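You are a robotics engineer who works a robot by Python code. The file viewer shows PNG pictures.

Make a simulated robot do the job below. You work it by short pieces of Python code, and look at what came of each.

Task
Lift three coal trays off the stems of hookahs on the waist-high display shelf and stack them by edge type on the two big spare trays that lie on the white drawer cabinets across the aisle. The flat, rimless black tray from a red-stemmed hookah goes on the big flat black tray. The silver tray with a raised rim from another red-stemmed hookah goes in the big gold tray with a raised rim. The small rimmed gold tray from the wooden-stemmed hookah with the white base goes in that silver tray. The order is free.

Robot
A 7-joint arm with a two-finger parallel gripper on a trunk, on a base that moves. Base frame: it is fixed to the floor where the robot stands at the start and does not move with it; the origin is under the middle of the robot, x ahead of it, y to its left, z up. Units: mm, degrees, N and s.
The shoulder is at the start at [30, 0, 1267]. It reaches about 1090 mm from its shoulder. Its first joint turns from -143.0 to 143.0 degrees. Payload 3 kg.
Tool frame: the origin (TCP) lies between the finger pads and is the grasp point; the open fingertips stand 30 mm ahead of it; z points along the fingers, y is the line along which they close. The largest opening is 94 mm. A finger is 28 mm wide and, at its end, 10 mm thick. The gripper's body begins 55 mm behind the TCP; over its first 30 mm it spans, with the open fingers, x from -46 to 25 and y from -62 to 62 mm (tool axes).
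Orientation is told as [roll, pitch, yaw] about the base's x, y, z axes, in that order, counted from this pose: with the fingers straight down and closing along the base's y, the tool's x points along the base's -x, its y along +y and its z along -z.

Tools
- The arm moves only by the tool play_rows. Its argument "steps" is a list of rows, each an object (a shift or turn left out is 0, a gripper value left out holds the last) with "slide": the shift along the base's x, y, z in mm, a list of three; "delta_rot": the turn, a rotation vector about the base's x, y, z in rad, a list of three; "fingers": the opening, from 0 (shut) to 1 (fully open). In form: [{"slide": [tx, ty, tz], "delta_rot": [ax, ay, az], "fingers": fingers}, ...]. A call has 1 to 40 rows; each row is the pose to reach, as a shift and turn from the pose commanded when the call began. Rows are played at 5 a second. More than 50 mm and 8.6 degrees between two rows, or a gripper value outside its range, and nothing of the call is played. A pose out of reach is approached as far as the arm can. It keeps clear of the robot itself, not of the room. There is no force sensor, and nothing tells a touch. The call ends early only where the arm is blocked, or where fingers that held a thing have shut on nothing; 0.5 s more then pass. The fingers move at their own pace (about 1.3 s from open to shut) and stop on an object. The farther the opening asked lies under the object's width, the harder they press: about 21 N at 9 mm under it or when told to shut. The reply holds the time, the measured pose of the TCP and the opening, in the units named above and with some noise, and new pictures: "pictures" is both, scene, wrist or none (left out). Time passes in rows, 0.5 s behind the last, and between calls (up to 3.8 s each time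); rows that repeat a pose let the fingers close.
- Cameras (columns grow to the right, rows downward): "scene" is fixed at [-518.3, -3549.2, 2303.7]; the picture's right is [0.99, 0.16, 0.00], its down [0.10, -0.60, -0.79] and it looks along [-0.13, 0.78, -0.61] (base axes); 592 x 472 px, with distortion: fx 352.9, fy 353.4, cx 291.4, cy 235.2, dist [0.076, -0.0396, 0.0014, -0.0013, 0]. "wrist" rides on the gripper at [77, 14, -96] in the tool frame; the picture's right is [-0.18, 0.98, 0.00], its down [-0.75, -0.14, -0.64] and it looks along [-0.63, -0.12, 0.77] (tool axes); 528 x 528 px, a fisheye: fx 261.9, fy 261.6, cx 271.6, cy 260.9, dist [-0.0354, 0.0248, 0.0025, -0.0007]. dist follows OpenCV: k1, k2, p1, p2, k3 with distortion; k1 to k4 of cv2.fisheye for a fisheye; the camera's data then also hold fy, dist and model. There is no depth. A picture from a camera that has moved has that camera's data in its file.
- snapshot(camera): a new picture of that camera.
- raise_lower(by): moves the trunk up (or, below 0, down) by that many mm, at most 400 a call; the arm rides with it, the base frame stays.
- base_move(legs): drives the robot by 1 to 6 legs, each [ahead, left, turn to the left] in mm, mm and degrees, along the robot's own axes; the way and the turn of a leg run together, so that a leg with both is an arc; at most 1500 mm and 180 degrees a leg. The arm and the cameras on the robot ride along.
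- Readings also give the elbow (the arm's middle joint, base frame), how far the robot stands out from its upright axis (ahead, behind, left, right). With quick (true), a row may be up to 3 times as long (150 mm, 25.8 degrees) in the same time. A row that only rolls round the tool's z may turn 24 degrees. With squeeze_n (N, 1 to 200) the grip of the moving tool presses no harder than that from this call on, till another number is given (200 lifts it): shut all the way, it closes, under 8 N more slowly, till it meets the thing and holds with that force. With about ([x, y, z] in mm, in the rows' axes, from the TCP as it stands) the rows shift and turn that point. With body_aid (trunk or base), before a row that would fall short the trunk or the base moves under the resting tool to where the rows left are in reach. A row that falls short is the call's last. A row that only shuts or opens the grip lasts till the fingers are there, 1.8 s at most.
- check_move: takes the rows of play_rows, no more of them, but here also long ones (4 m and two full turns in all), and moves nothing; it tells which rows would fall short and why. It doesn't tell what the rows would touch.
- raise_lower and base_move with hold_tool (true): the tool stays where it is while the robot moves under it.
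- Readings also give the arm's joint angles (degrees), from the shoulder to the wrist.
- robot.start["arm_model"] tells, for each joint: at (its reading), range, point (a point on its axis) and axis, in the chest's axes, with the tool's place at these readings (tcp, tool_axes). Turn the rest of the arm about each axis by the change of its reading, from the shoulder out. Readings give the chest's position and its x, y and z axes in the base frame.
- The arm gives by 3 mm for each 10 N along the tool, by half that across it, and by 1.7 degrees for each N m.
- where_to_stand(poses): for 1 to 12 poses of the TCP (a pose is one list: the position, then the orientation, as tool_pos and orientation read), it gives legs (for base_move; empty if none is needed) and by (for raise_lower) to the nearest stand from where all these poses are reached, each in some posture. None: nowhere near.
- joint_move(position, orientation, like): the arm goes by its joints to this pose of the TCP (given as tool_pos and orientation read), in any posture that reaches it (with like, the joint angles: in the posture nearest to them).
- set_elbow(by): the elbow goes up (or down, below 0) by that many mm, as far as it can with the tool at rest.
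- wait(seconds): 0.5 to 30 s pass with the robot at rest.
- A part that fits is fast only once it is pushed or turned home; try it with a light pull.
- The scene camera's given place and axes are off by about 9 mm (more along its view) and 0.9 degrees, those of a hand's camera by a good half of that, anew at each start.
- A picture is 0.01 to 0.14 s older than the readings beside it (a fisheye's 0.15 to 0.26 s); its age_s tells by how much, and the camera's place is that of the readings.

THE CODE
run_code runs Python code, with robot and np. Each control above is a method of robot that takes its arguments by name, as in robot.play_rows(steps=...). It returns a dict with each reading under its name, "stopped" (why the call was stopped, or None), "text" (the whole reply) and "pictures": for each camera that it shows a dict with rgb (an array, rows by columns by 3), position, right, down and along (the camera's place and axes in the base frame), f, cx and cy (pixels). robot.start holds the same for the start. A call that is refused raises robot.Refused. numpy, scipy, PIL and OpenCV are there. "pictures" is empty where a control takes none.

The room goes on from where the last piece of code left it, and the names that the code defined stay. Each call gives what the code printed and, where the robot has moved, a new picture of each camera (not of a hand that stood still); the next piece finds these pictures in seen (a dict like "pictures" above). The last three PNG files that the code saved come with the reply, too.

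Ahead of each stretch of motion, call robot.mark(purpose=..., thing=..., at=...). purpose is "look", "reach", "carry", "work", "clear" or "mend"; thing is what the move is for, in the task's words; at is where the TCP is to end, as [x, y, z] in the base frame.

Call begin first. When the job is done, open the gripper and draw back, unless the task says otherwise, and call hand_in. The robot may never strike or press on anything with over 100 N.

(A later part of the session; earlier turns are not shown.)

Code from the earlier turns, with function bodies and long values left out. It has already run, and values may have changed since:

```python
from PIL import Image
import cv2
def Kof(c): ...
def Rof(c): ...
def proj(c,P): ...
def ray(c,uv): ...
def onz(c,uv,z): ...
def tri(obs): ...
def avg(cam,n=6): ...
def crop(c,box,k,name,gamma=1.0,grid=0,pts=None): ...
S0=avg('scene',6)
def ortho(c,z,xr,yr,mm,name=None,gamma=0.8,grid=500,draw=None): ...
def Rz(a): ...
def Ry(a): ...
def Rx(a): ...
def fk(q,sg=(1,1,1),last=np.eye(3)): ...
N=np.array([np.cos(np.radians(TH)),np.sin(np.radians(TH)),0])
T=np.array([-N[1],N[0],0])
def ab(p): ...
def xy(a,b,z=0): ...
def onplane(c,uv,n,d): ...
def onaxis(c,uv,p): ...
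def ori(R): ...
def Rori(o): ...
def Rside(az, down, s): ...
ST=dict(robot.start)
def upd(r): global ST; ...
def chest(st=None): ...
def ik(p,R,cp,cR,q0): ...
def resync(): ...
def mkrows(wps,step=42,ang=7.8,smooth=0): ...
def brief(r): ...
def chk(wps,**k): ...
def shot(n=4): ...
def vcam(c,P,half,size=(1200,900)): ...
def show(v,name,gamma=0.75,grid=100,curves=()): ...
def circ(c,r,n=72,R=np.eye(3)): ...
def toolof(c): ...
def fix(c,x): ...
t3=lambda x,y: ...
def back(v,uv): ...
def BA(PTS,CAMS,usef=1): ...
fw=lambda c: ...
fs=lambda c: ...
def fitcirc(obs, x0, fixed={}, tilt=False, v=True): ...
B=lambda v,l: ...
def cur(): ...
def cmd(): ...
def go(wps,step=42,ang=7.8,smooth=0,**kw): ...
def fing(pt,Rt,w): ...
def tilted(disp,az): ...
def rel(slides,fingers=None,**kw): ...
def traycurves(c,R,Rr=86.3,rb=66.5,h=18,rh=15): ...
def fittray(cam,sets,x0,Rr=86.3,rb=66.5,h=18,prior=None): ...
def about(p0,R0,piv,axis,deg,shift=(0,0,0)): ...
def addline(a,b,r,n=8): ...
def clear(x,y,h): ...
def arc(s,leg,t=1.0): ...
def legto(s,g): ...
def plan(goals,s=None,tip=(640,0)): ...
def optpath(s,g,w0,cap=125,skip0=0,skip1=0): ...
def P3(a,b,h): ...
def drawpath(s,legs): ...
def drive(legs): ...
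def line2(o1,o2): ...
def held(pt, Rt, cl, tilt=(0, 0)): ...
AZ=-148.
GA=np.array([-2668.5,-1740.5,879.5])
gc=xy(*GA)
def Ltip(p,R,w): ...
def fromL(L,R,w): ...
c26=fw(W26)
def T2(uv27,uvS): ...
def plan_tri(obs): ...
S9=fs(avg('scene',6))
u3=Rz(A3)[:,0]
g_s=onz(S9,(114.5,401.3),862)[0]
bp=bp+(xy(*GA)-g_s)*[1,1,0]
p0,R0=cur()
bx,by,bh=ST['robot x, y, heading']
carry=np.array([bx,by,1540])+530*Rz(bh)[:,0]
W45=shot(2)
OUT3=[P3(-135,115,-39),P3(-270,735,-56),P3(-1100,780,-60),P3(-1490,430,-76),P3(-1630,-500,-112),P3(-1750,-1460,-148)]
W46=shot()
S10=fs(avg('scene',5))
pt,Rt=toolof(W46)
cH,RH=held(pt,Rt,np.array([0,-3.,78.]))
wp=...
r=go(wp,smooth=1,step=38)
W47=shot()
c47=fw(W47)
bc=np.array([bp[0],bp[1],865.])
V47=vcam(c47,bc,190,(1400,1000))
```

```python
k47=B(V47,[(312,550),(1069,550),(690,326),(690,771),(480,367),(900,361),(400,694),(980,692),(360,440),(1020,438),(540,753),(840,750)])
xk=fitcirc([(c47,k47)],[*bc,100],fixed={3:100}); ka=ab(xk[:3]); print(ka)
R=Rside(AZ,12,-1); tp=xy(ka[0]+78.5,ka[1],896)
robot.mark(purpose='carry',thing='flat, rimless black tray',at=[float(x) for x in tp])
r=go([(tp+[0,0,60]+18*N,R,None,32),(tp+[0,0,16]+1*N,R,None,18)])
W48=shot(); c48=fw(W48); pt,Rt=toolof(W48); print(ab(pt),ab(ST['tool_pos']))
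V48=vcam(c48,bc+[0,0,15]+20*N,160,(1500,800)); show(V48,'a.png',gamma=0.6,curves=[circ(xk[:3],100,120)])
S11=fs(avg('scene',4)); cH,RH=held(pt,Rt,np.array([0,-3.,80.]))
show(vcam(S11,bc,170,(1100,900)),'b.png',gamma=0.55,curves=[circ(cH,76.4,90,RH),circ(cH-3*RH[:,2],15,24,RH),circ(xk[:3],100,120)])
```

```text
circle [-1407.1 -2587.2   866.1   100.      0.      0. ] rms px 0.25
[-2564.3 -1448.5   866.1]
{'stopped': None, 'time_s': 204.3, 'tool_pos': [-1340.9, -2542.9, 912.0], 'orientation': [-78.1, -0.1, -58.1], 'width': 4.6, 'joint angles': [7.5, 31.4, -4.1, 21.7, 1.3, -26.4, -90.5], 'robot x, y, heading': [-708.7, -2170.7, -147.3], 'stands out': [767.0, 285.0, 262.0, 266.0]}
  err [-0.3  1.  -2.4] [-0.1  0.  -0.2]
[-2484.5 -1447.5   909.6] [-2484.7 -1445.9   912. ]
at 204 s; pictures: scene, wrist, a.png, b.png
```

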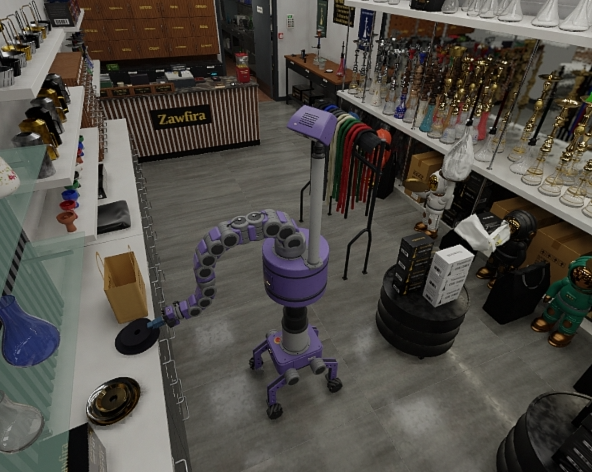

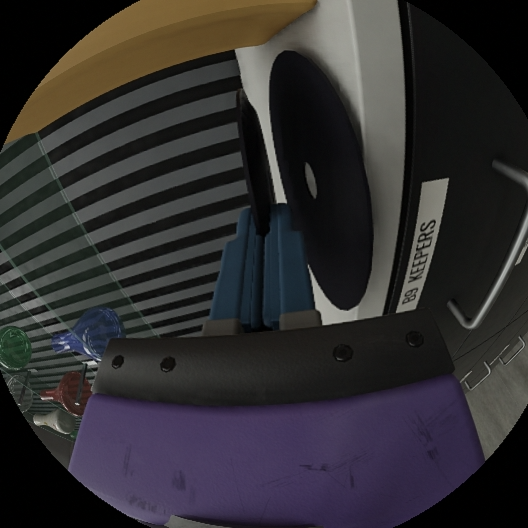

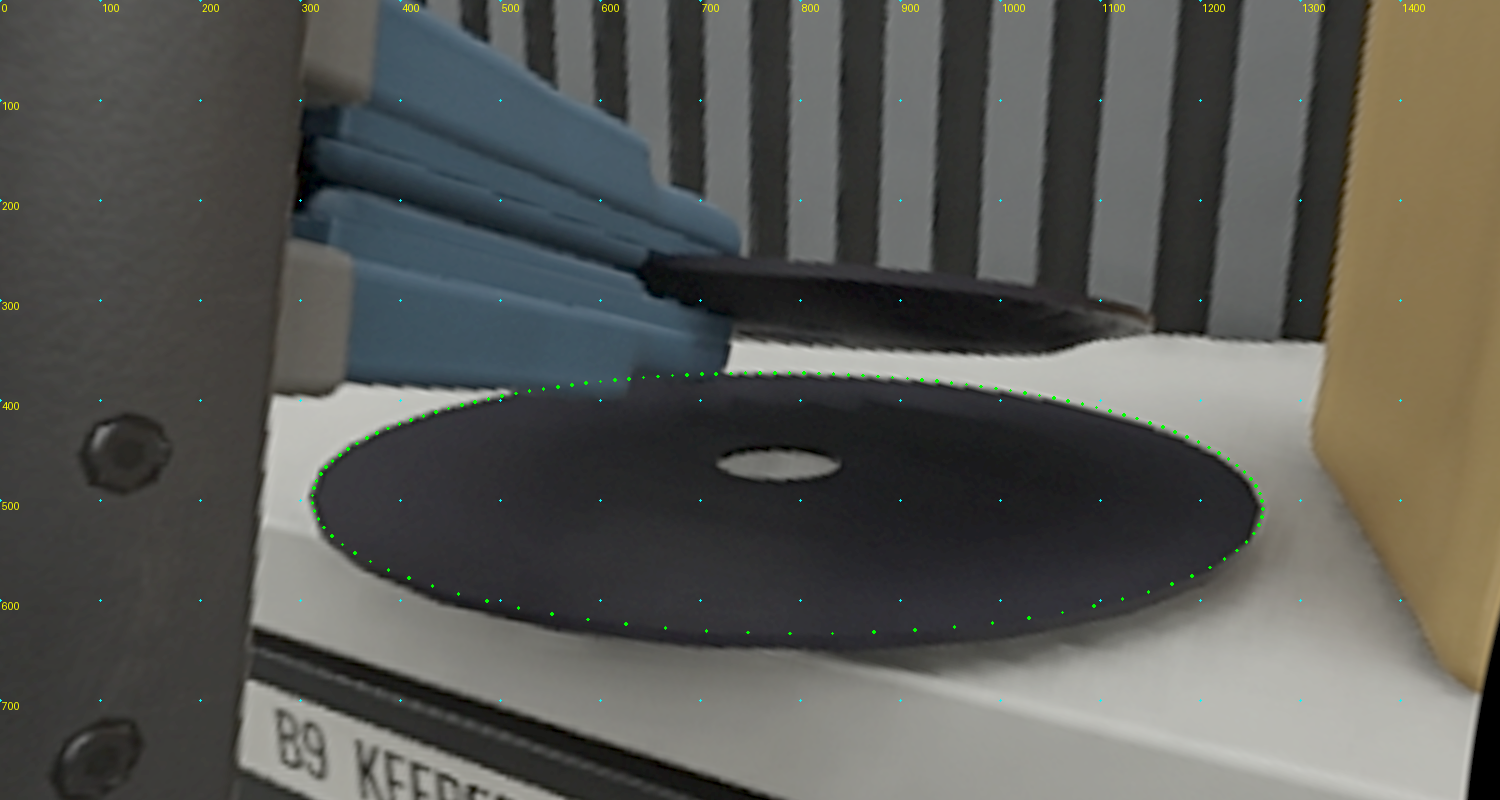

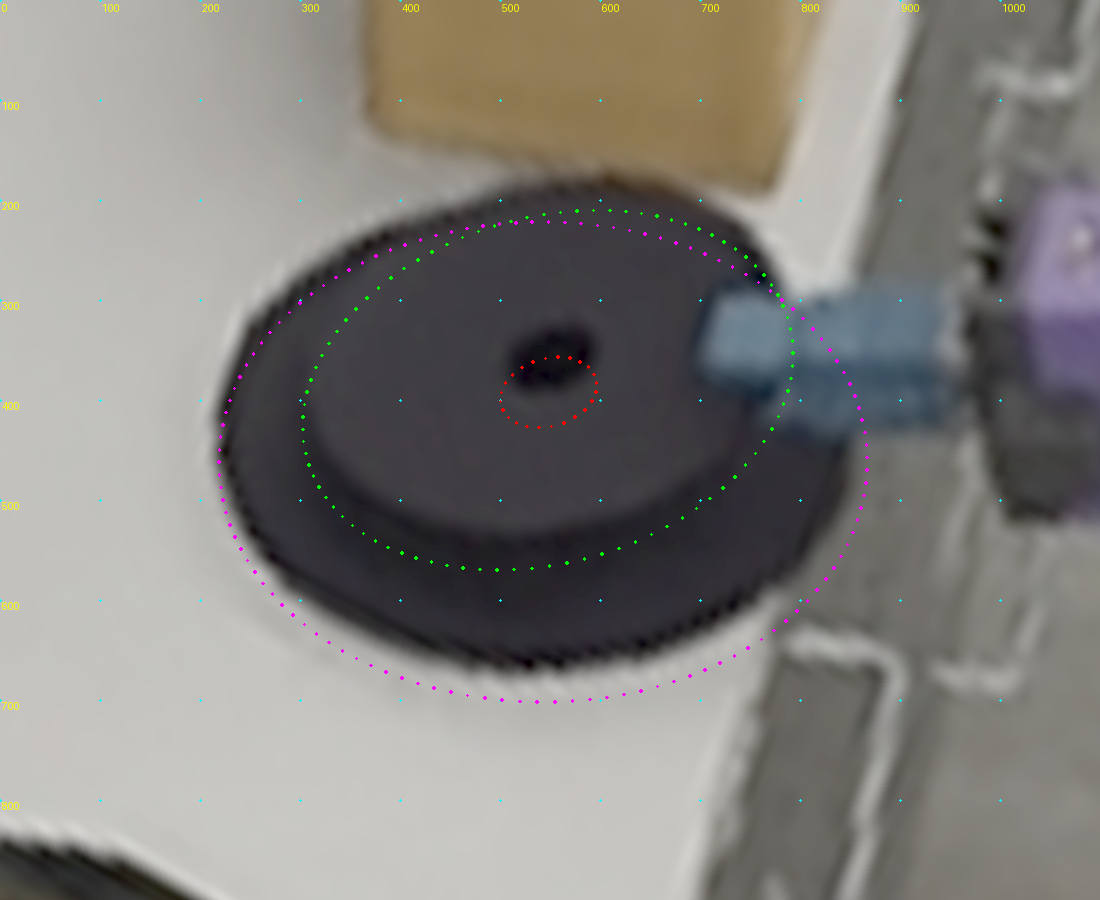

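```python
dl=-3.5*N-2*T+[0,0,-14.5]
rows=[{'slide':[float(x) for x in dl*k]} for k in (0.45,0.8,1.0)]+[{'slide':[float(x) for x in dl],'fingers':0.15}]
r=upd(robot.play_rows(steps=rows)); brief(r)
p0=pt+dl; R0=Rt; L0=Ltip(p0,R0,14); print(ab(L0),ab(cur()[0]))
L1=L0+6*N; L1[2]=876
wp=[]
for t in np.linspace(0,1,6)[1:]:
    th=12+28*t; w=14+(36-14)*min(1,t*1.4); R=Rside(AZ,th,-1); wp.append((fromL(L0+(L1-L0)*t,R,w),R,w/94))
wp.append((wp[-1][0]+28*N+[0,0,0.5],R,36/94,6))
_cmd=cmd; cmd=lambda:(p0,R0)
robot.mark(purpose='clear',thing='flat, rimless black tray',at=[float(x) for x in wp[-1][0]])
try: r=go(wp)
finally: cmd=_cmd
robot.snapshot(camera='wrist');robot.snapshot(camera='wrist')
W49=shot(); c49=fw(W49); print(ab(Ltip(*toolof(W49),36)))
V49=vcam(c49,bc+[0,0,5]+20*N,160,(1500,1000)); show(V49,'a.png',gamma=0.55,curves=[circ(xk[:3],100,120)])
S12=fs(avg('scene',4)); show(vcam(S12,bc,170,(1100,900)),'b.png',gamma=0.55,curves=[circ(xk[:3],100,120)])
```

```text
{'stopped': None, 'time_s': 205.7, 'tool_pos': [-1340.6, -2545.8, 895.9], 'orientation': [-78.0, 0.0, -57.9], 'width': 14.3, 'joint angles': [7.6, 32.3, -4.0, 20.7, 0.8, -25.9, -90.9], 'robot x, y, heading': [-708.6, -2170.7, -147.3], 'stands out': [771.0, 285.0, 262.0, 266.0]}
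[-2516.  -1449.4   882. ] [-2487.4 -1448.9   895.1]
{'stopped': None, 'time_s': 208.2, 'tool_pos': [-1327.6, -2538.0, 911.4], 'orientation': [-50.1, -0.1, -57.9], 'width': 35.4, 'joint angles': [6.5, 26.6, -4.3, 22.3, 1.1, -13.2, -88.3], 'robot x, y, heading': [-708.6, -2170.7, -147.3], 'stands out': [762.0, 285.0, 262.0, 266.0]}
  err [0.8 0.4 1.7] [-0.1  0.2  0.1]
[-2481.1 -1449.5   878.2]
at 208 s; pictures: scene, wrist, a.png, b.png
```

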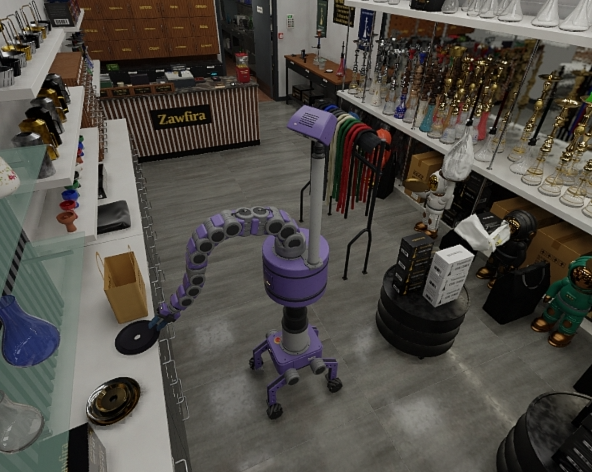

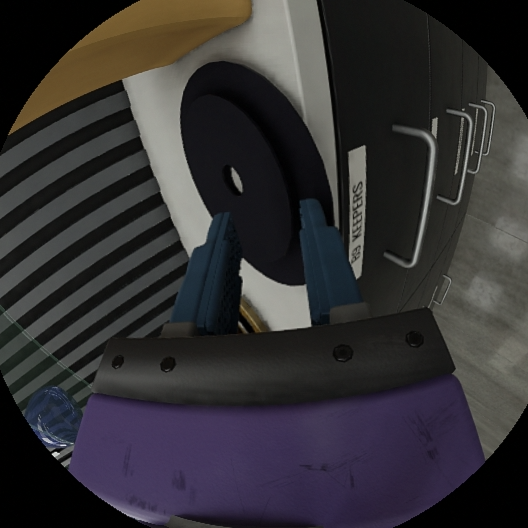

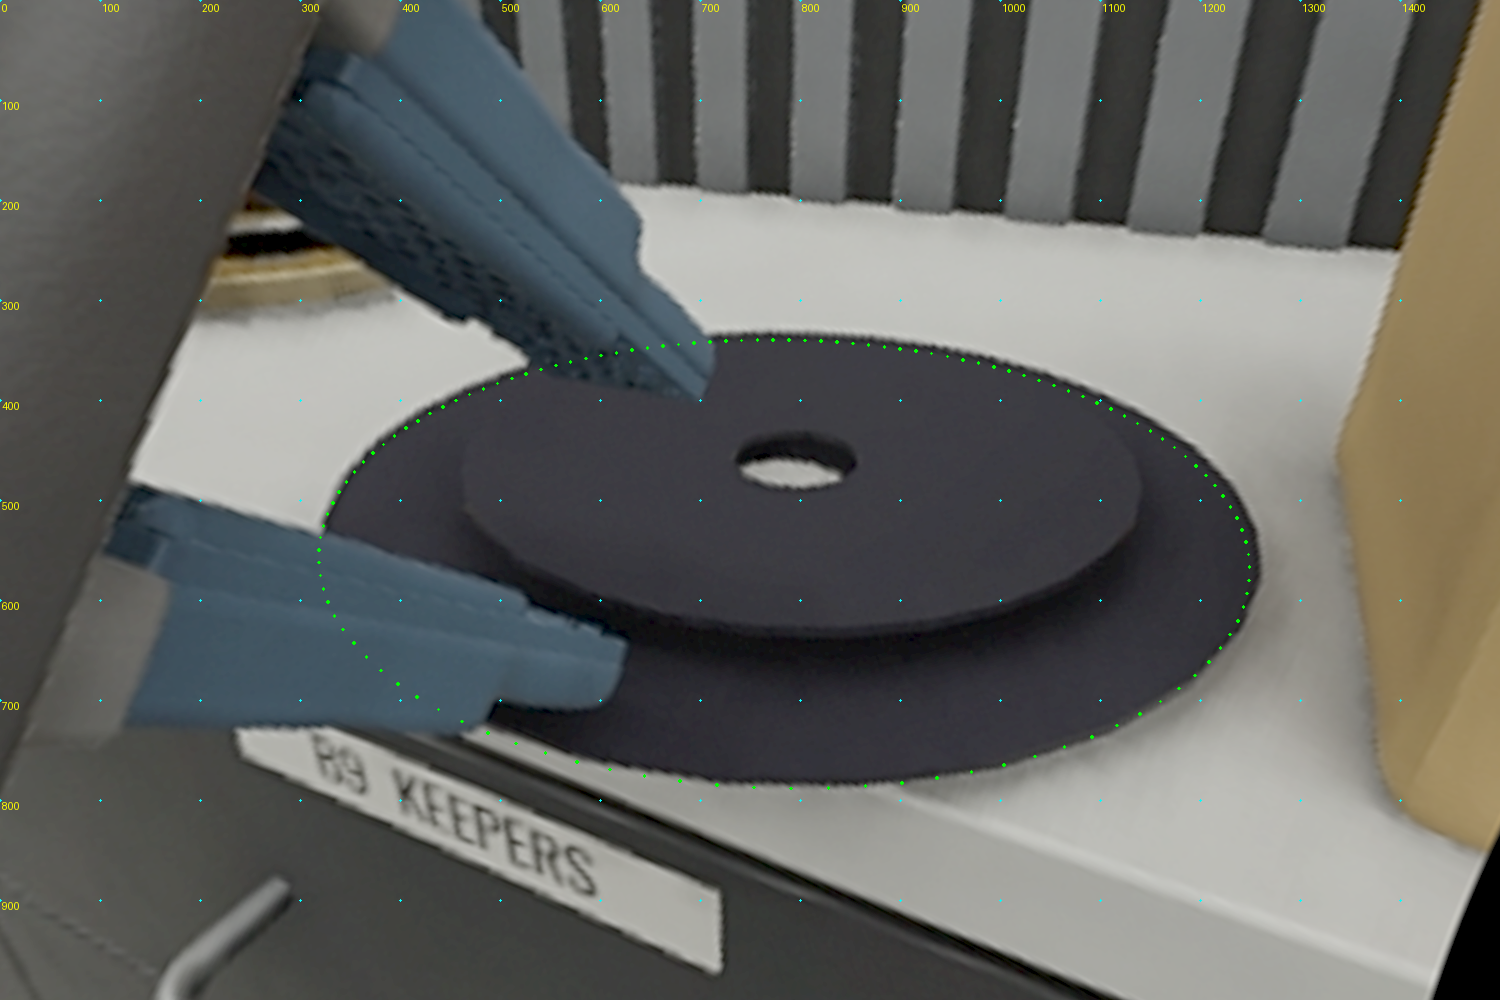

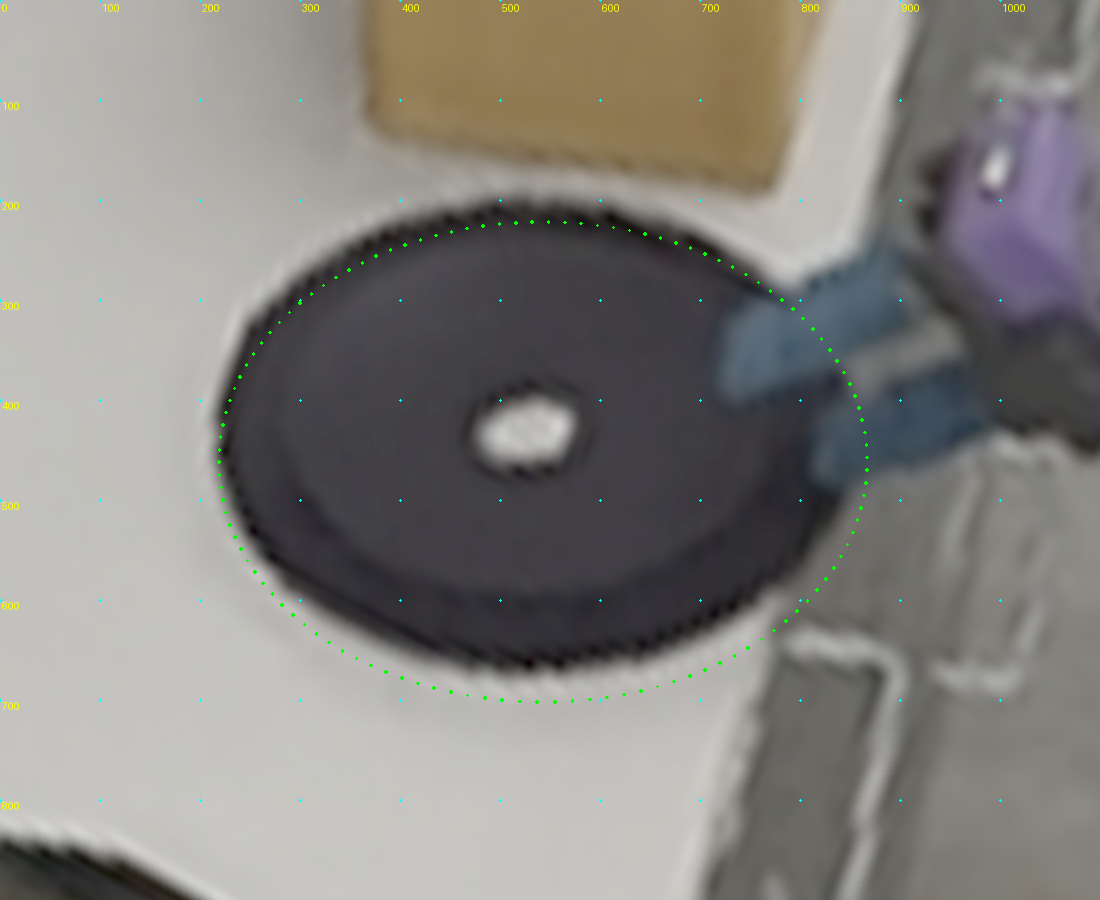

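```python
p0,R0=cur(); end=xy(-2300,-1462,1060)
robot.mark(purpose='clear',thing='flat, rimless black tray',at=[float(x) for x in end])
wp=[(p0+45*N+[0,0,35],R0,None,20),(end,R0,1.0,36)]; chk(wp); r=go(wp)
W50=shot(); c50=fw(W50); S13=avg('scene',6)
show(vcam(c50,(bc+gc)/2,330,(1500,900)),'a.png',gamma=0.65,grid=0)
def nrm(a):
    a=cv2.GaussianBlur(a.astype(np.float32),(0,0),0.7); return a/a[170:200,180:240].mean((0,1))
dif=np.abs(nrm(S13['rgb'])-nrm(S0['rgb'])).max(2)
Image.fromarray(np.clip(dif*350,0,255).astype(np.uint8)).resize((1480,1180),Image.BICUBIC).save('b.png')
im=Image.new('RGB',(1600,1200))
for i,S in enumerate((S0,S13)): im.paste(Image.fromarray((255*(S['rgb']/255.)**0.75).astype(np.uint8)).crop((370,20,530,260)).resize((800,1200),Image.BICUBIC),(800*i,0))
im.save('c.png')
```

```text
8 every row is in reach
{'stopped': None, 'time_s': 210.5, 'tool_pos': [-1176.8, -2460.2, 1061.1], 'orientation': [-49.8, 0.0, -57.9], 'width': 94.2, 'joint angles': [0.5, 14.9, -1.7, 36.7, 0.1, -20.5, -86.8], 'robot x, y, heading': [-708.6, -2170.6, -147.3], 'stands out': [611.0, 285.0, 262.0, 266.0]}
  err [ 0.5 -1.8  2.1] [ 0.2 -0.4  0.1]
at 210 s; pictures: scene, wrist, a.png, b.png, c.png
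```

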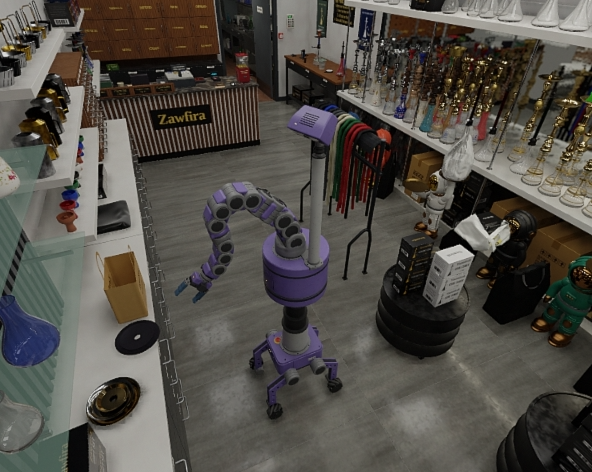

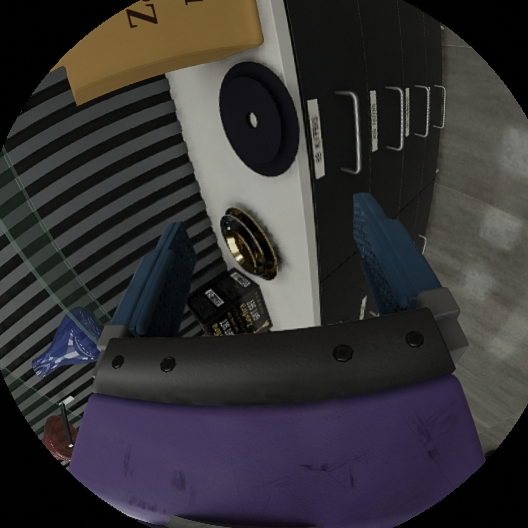

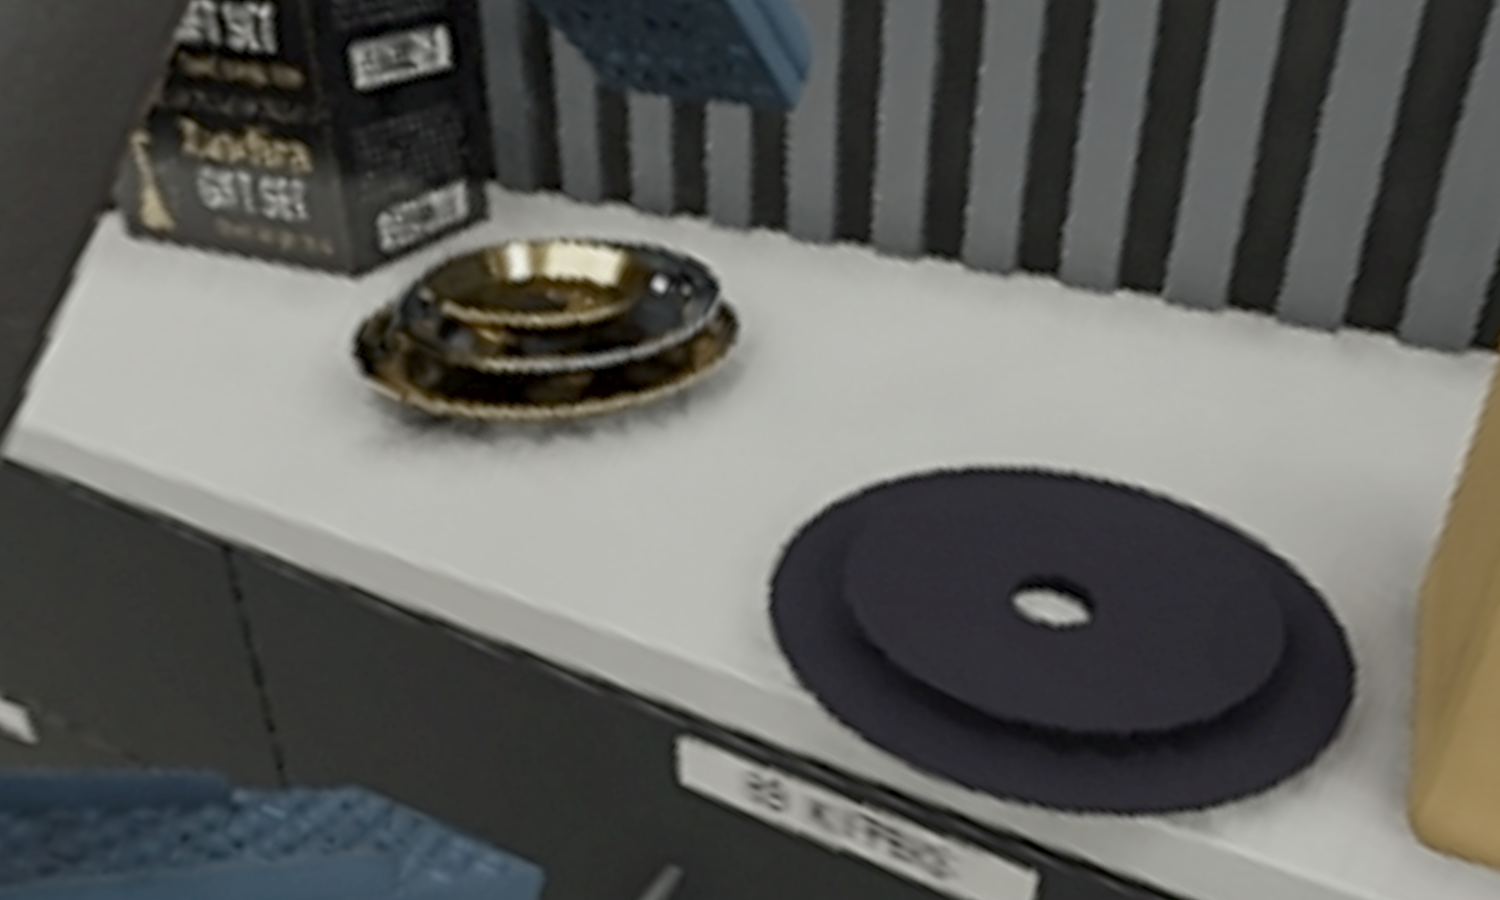

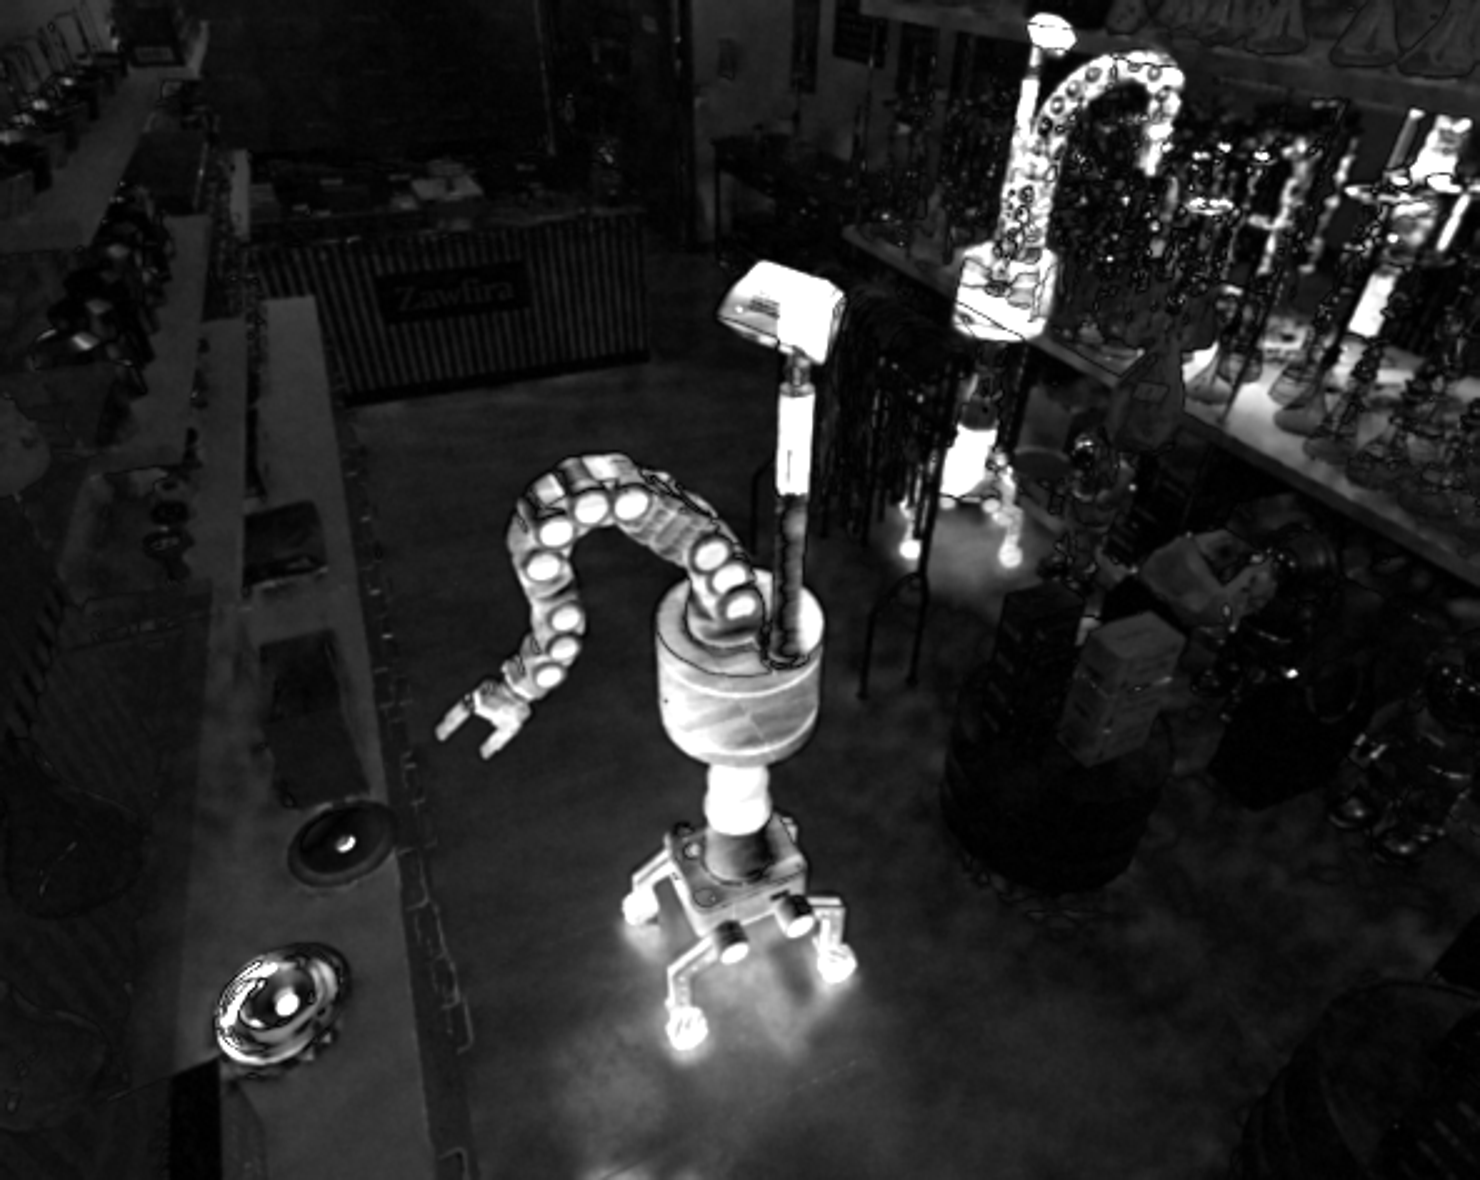

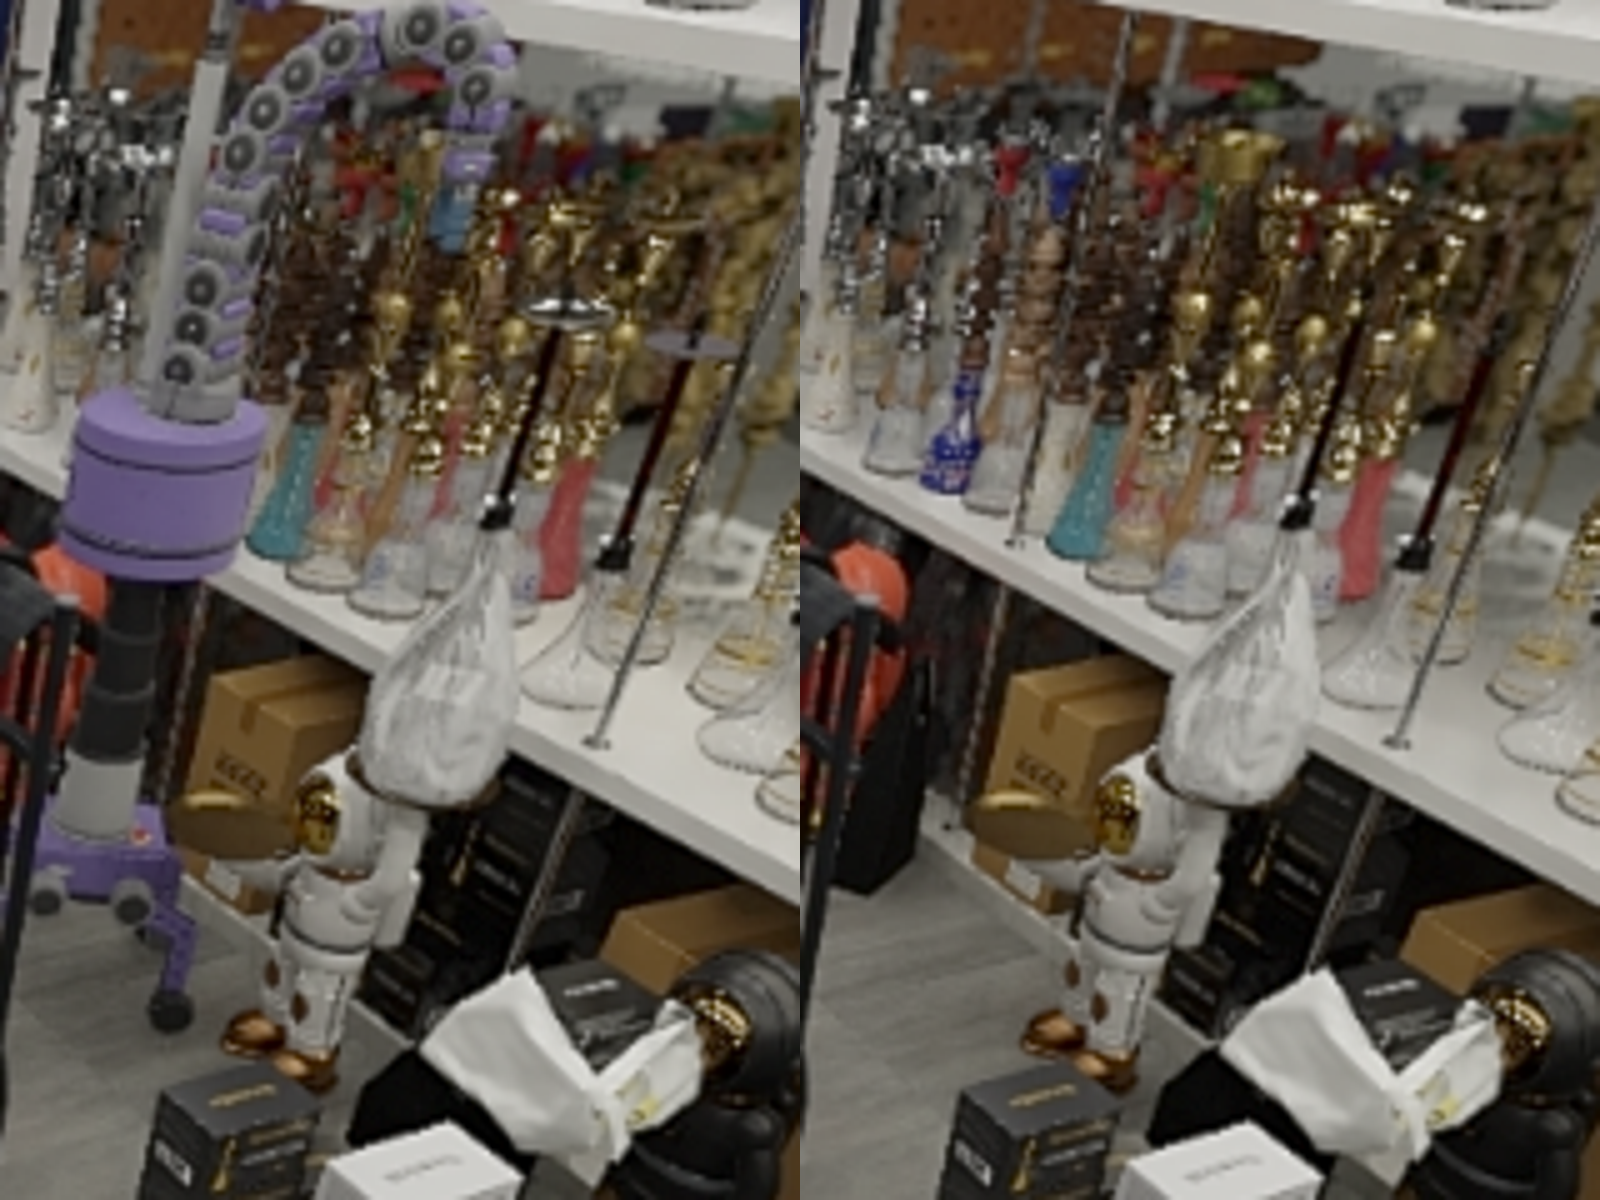

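Request:
hand_in()

```text
Handed in.
```

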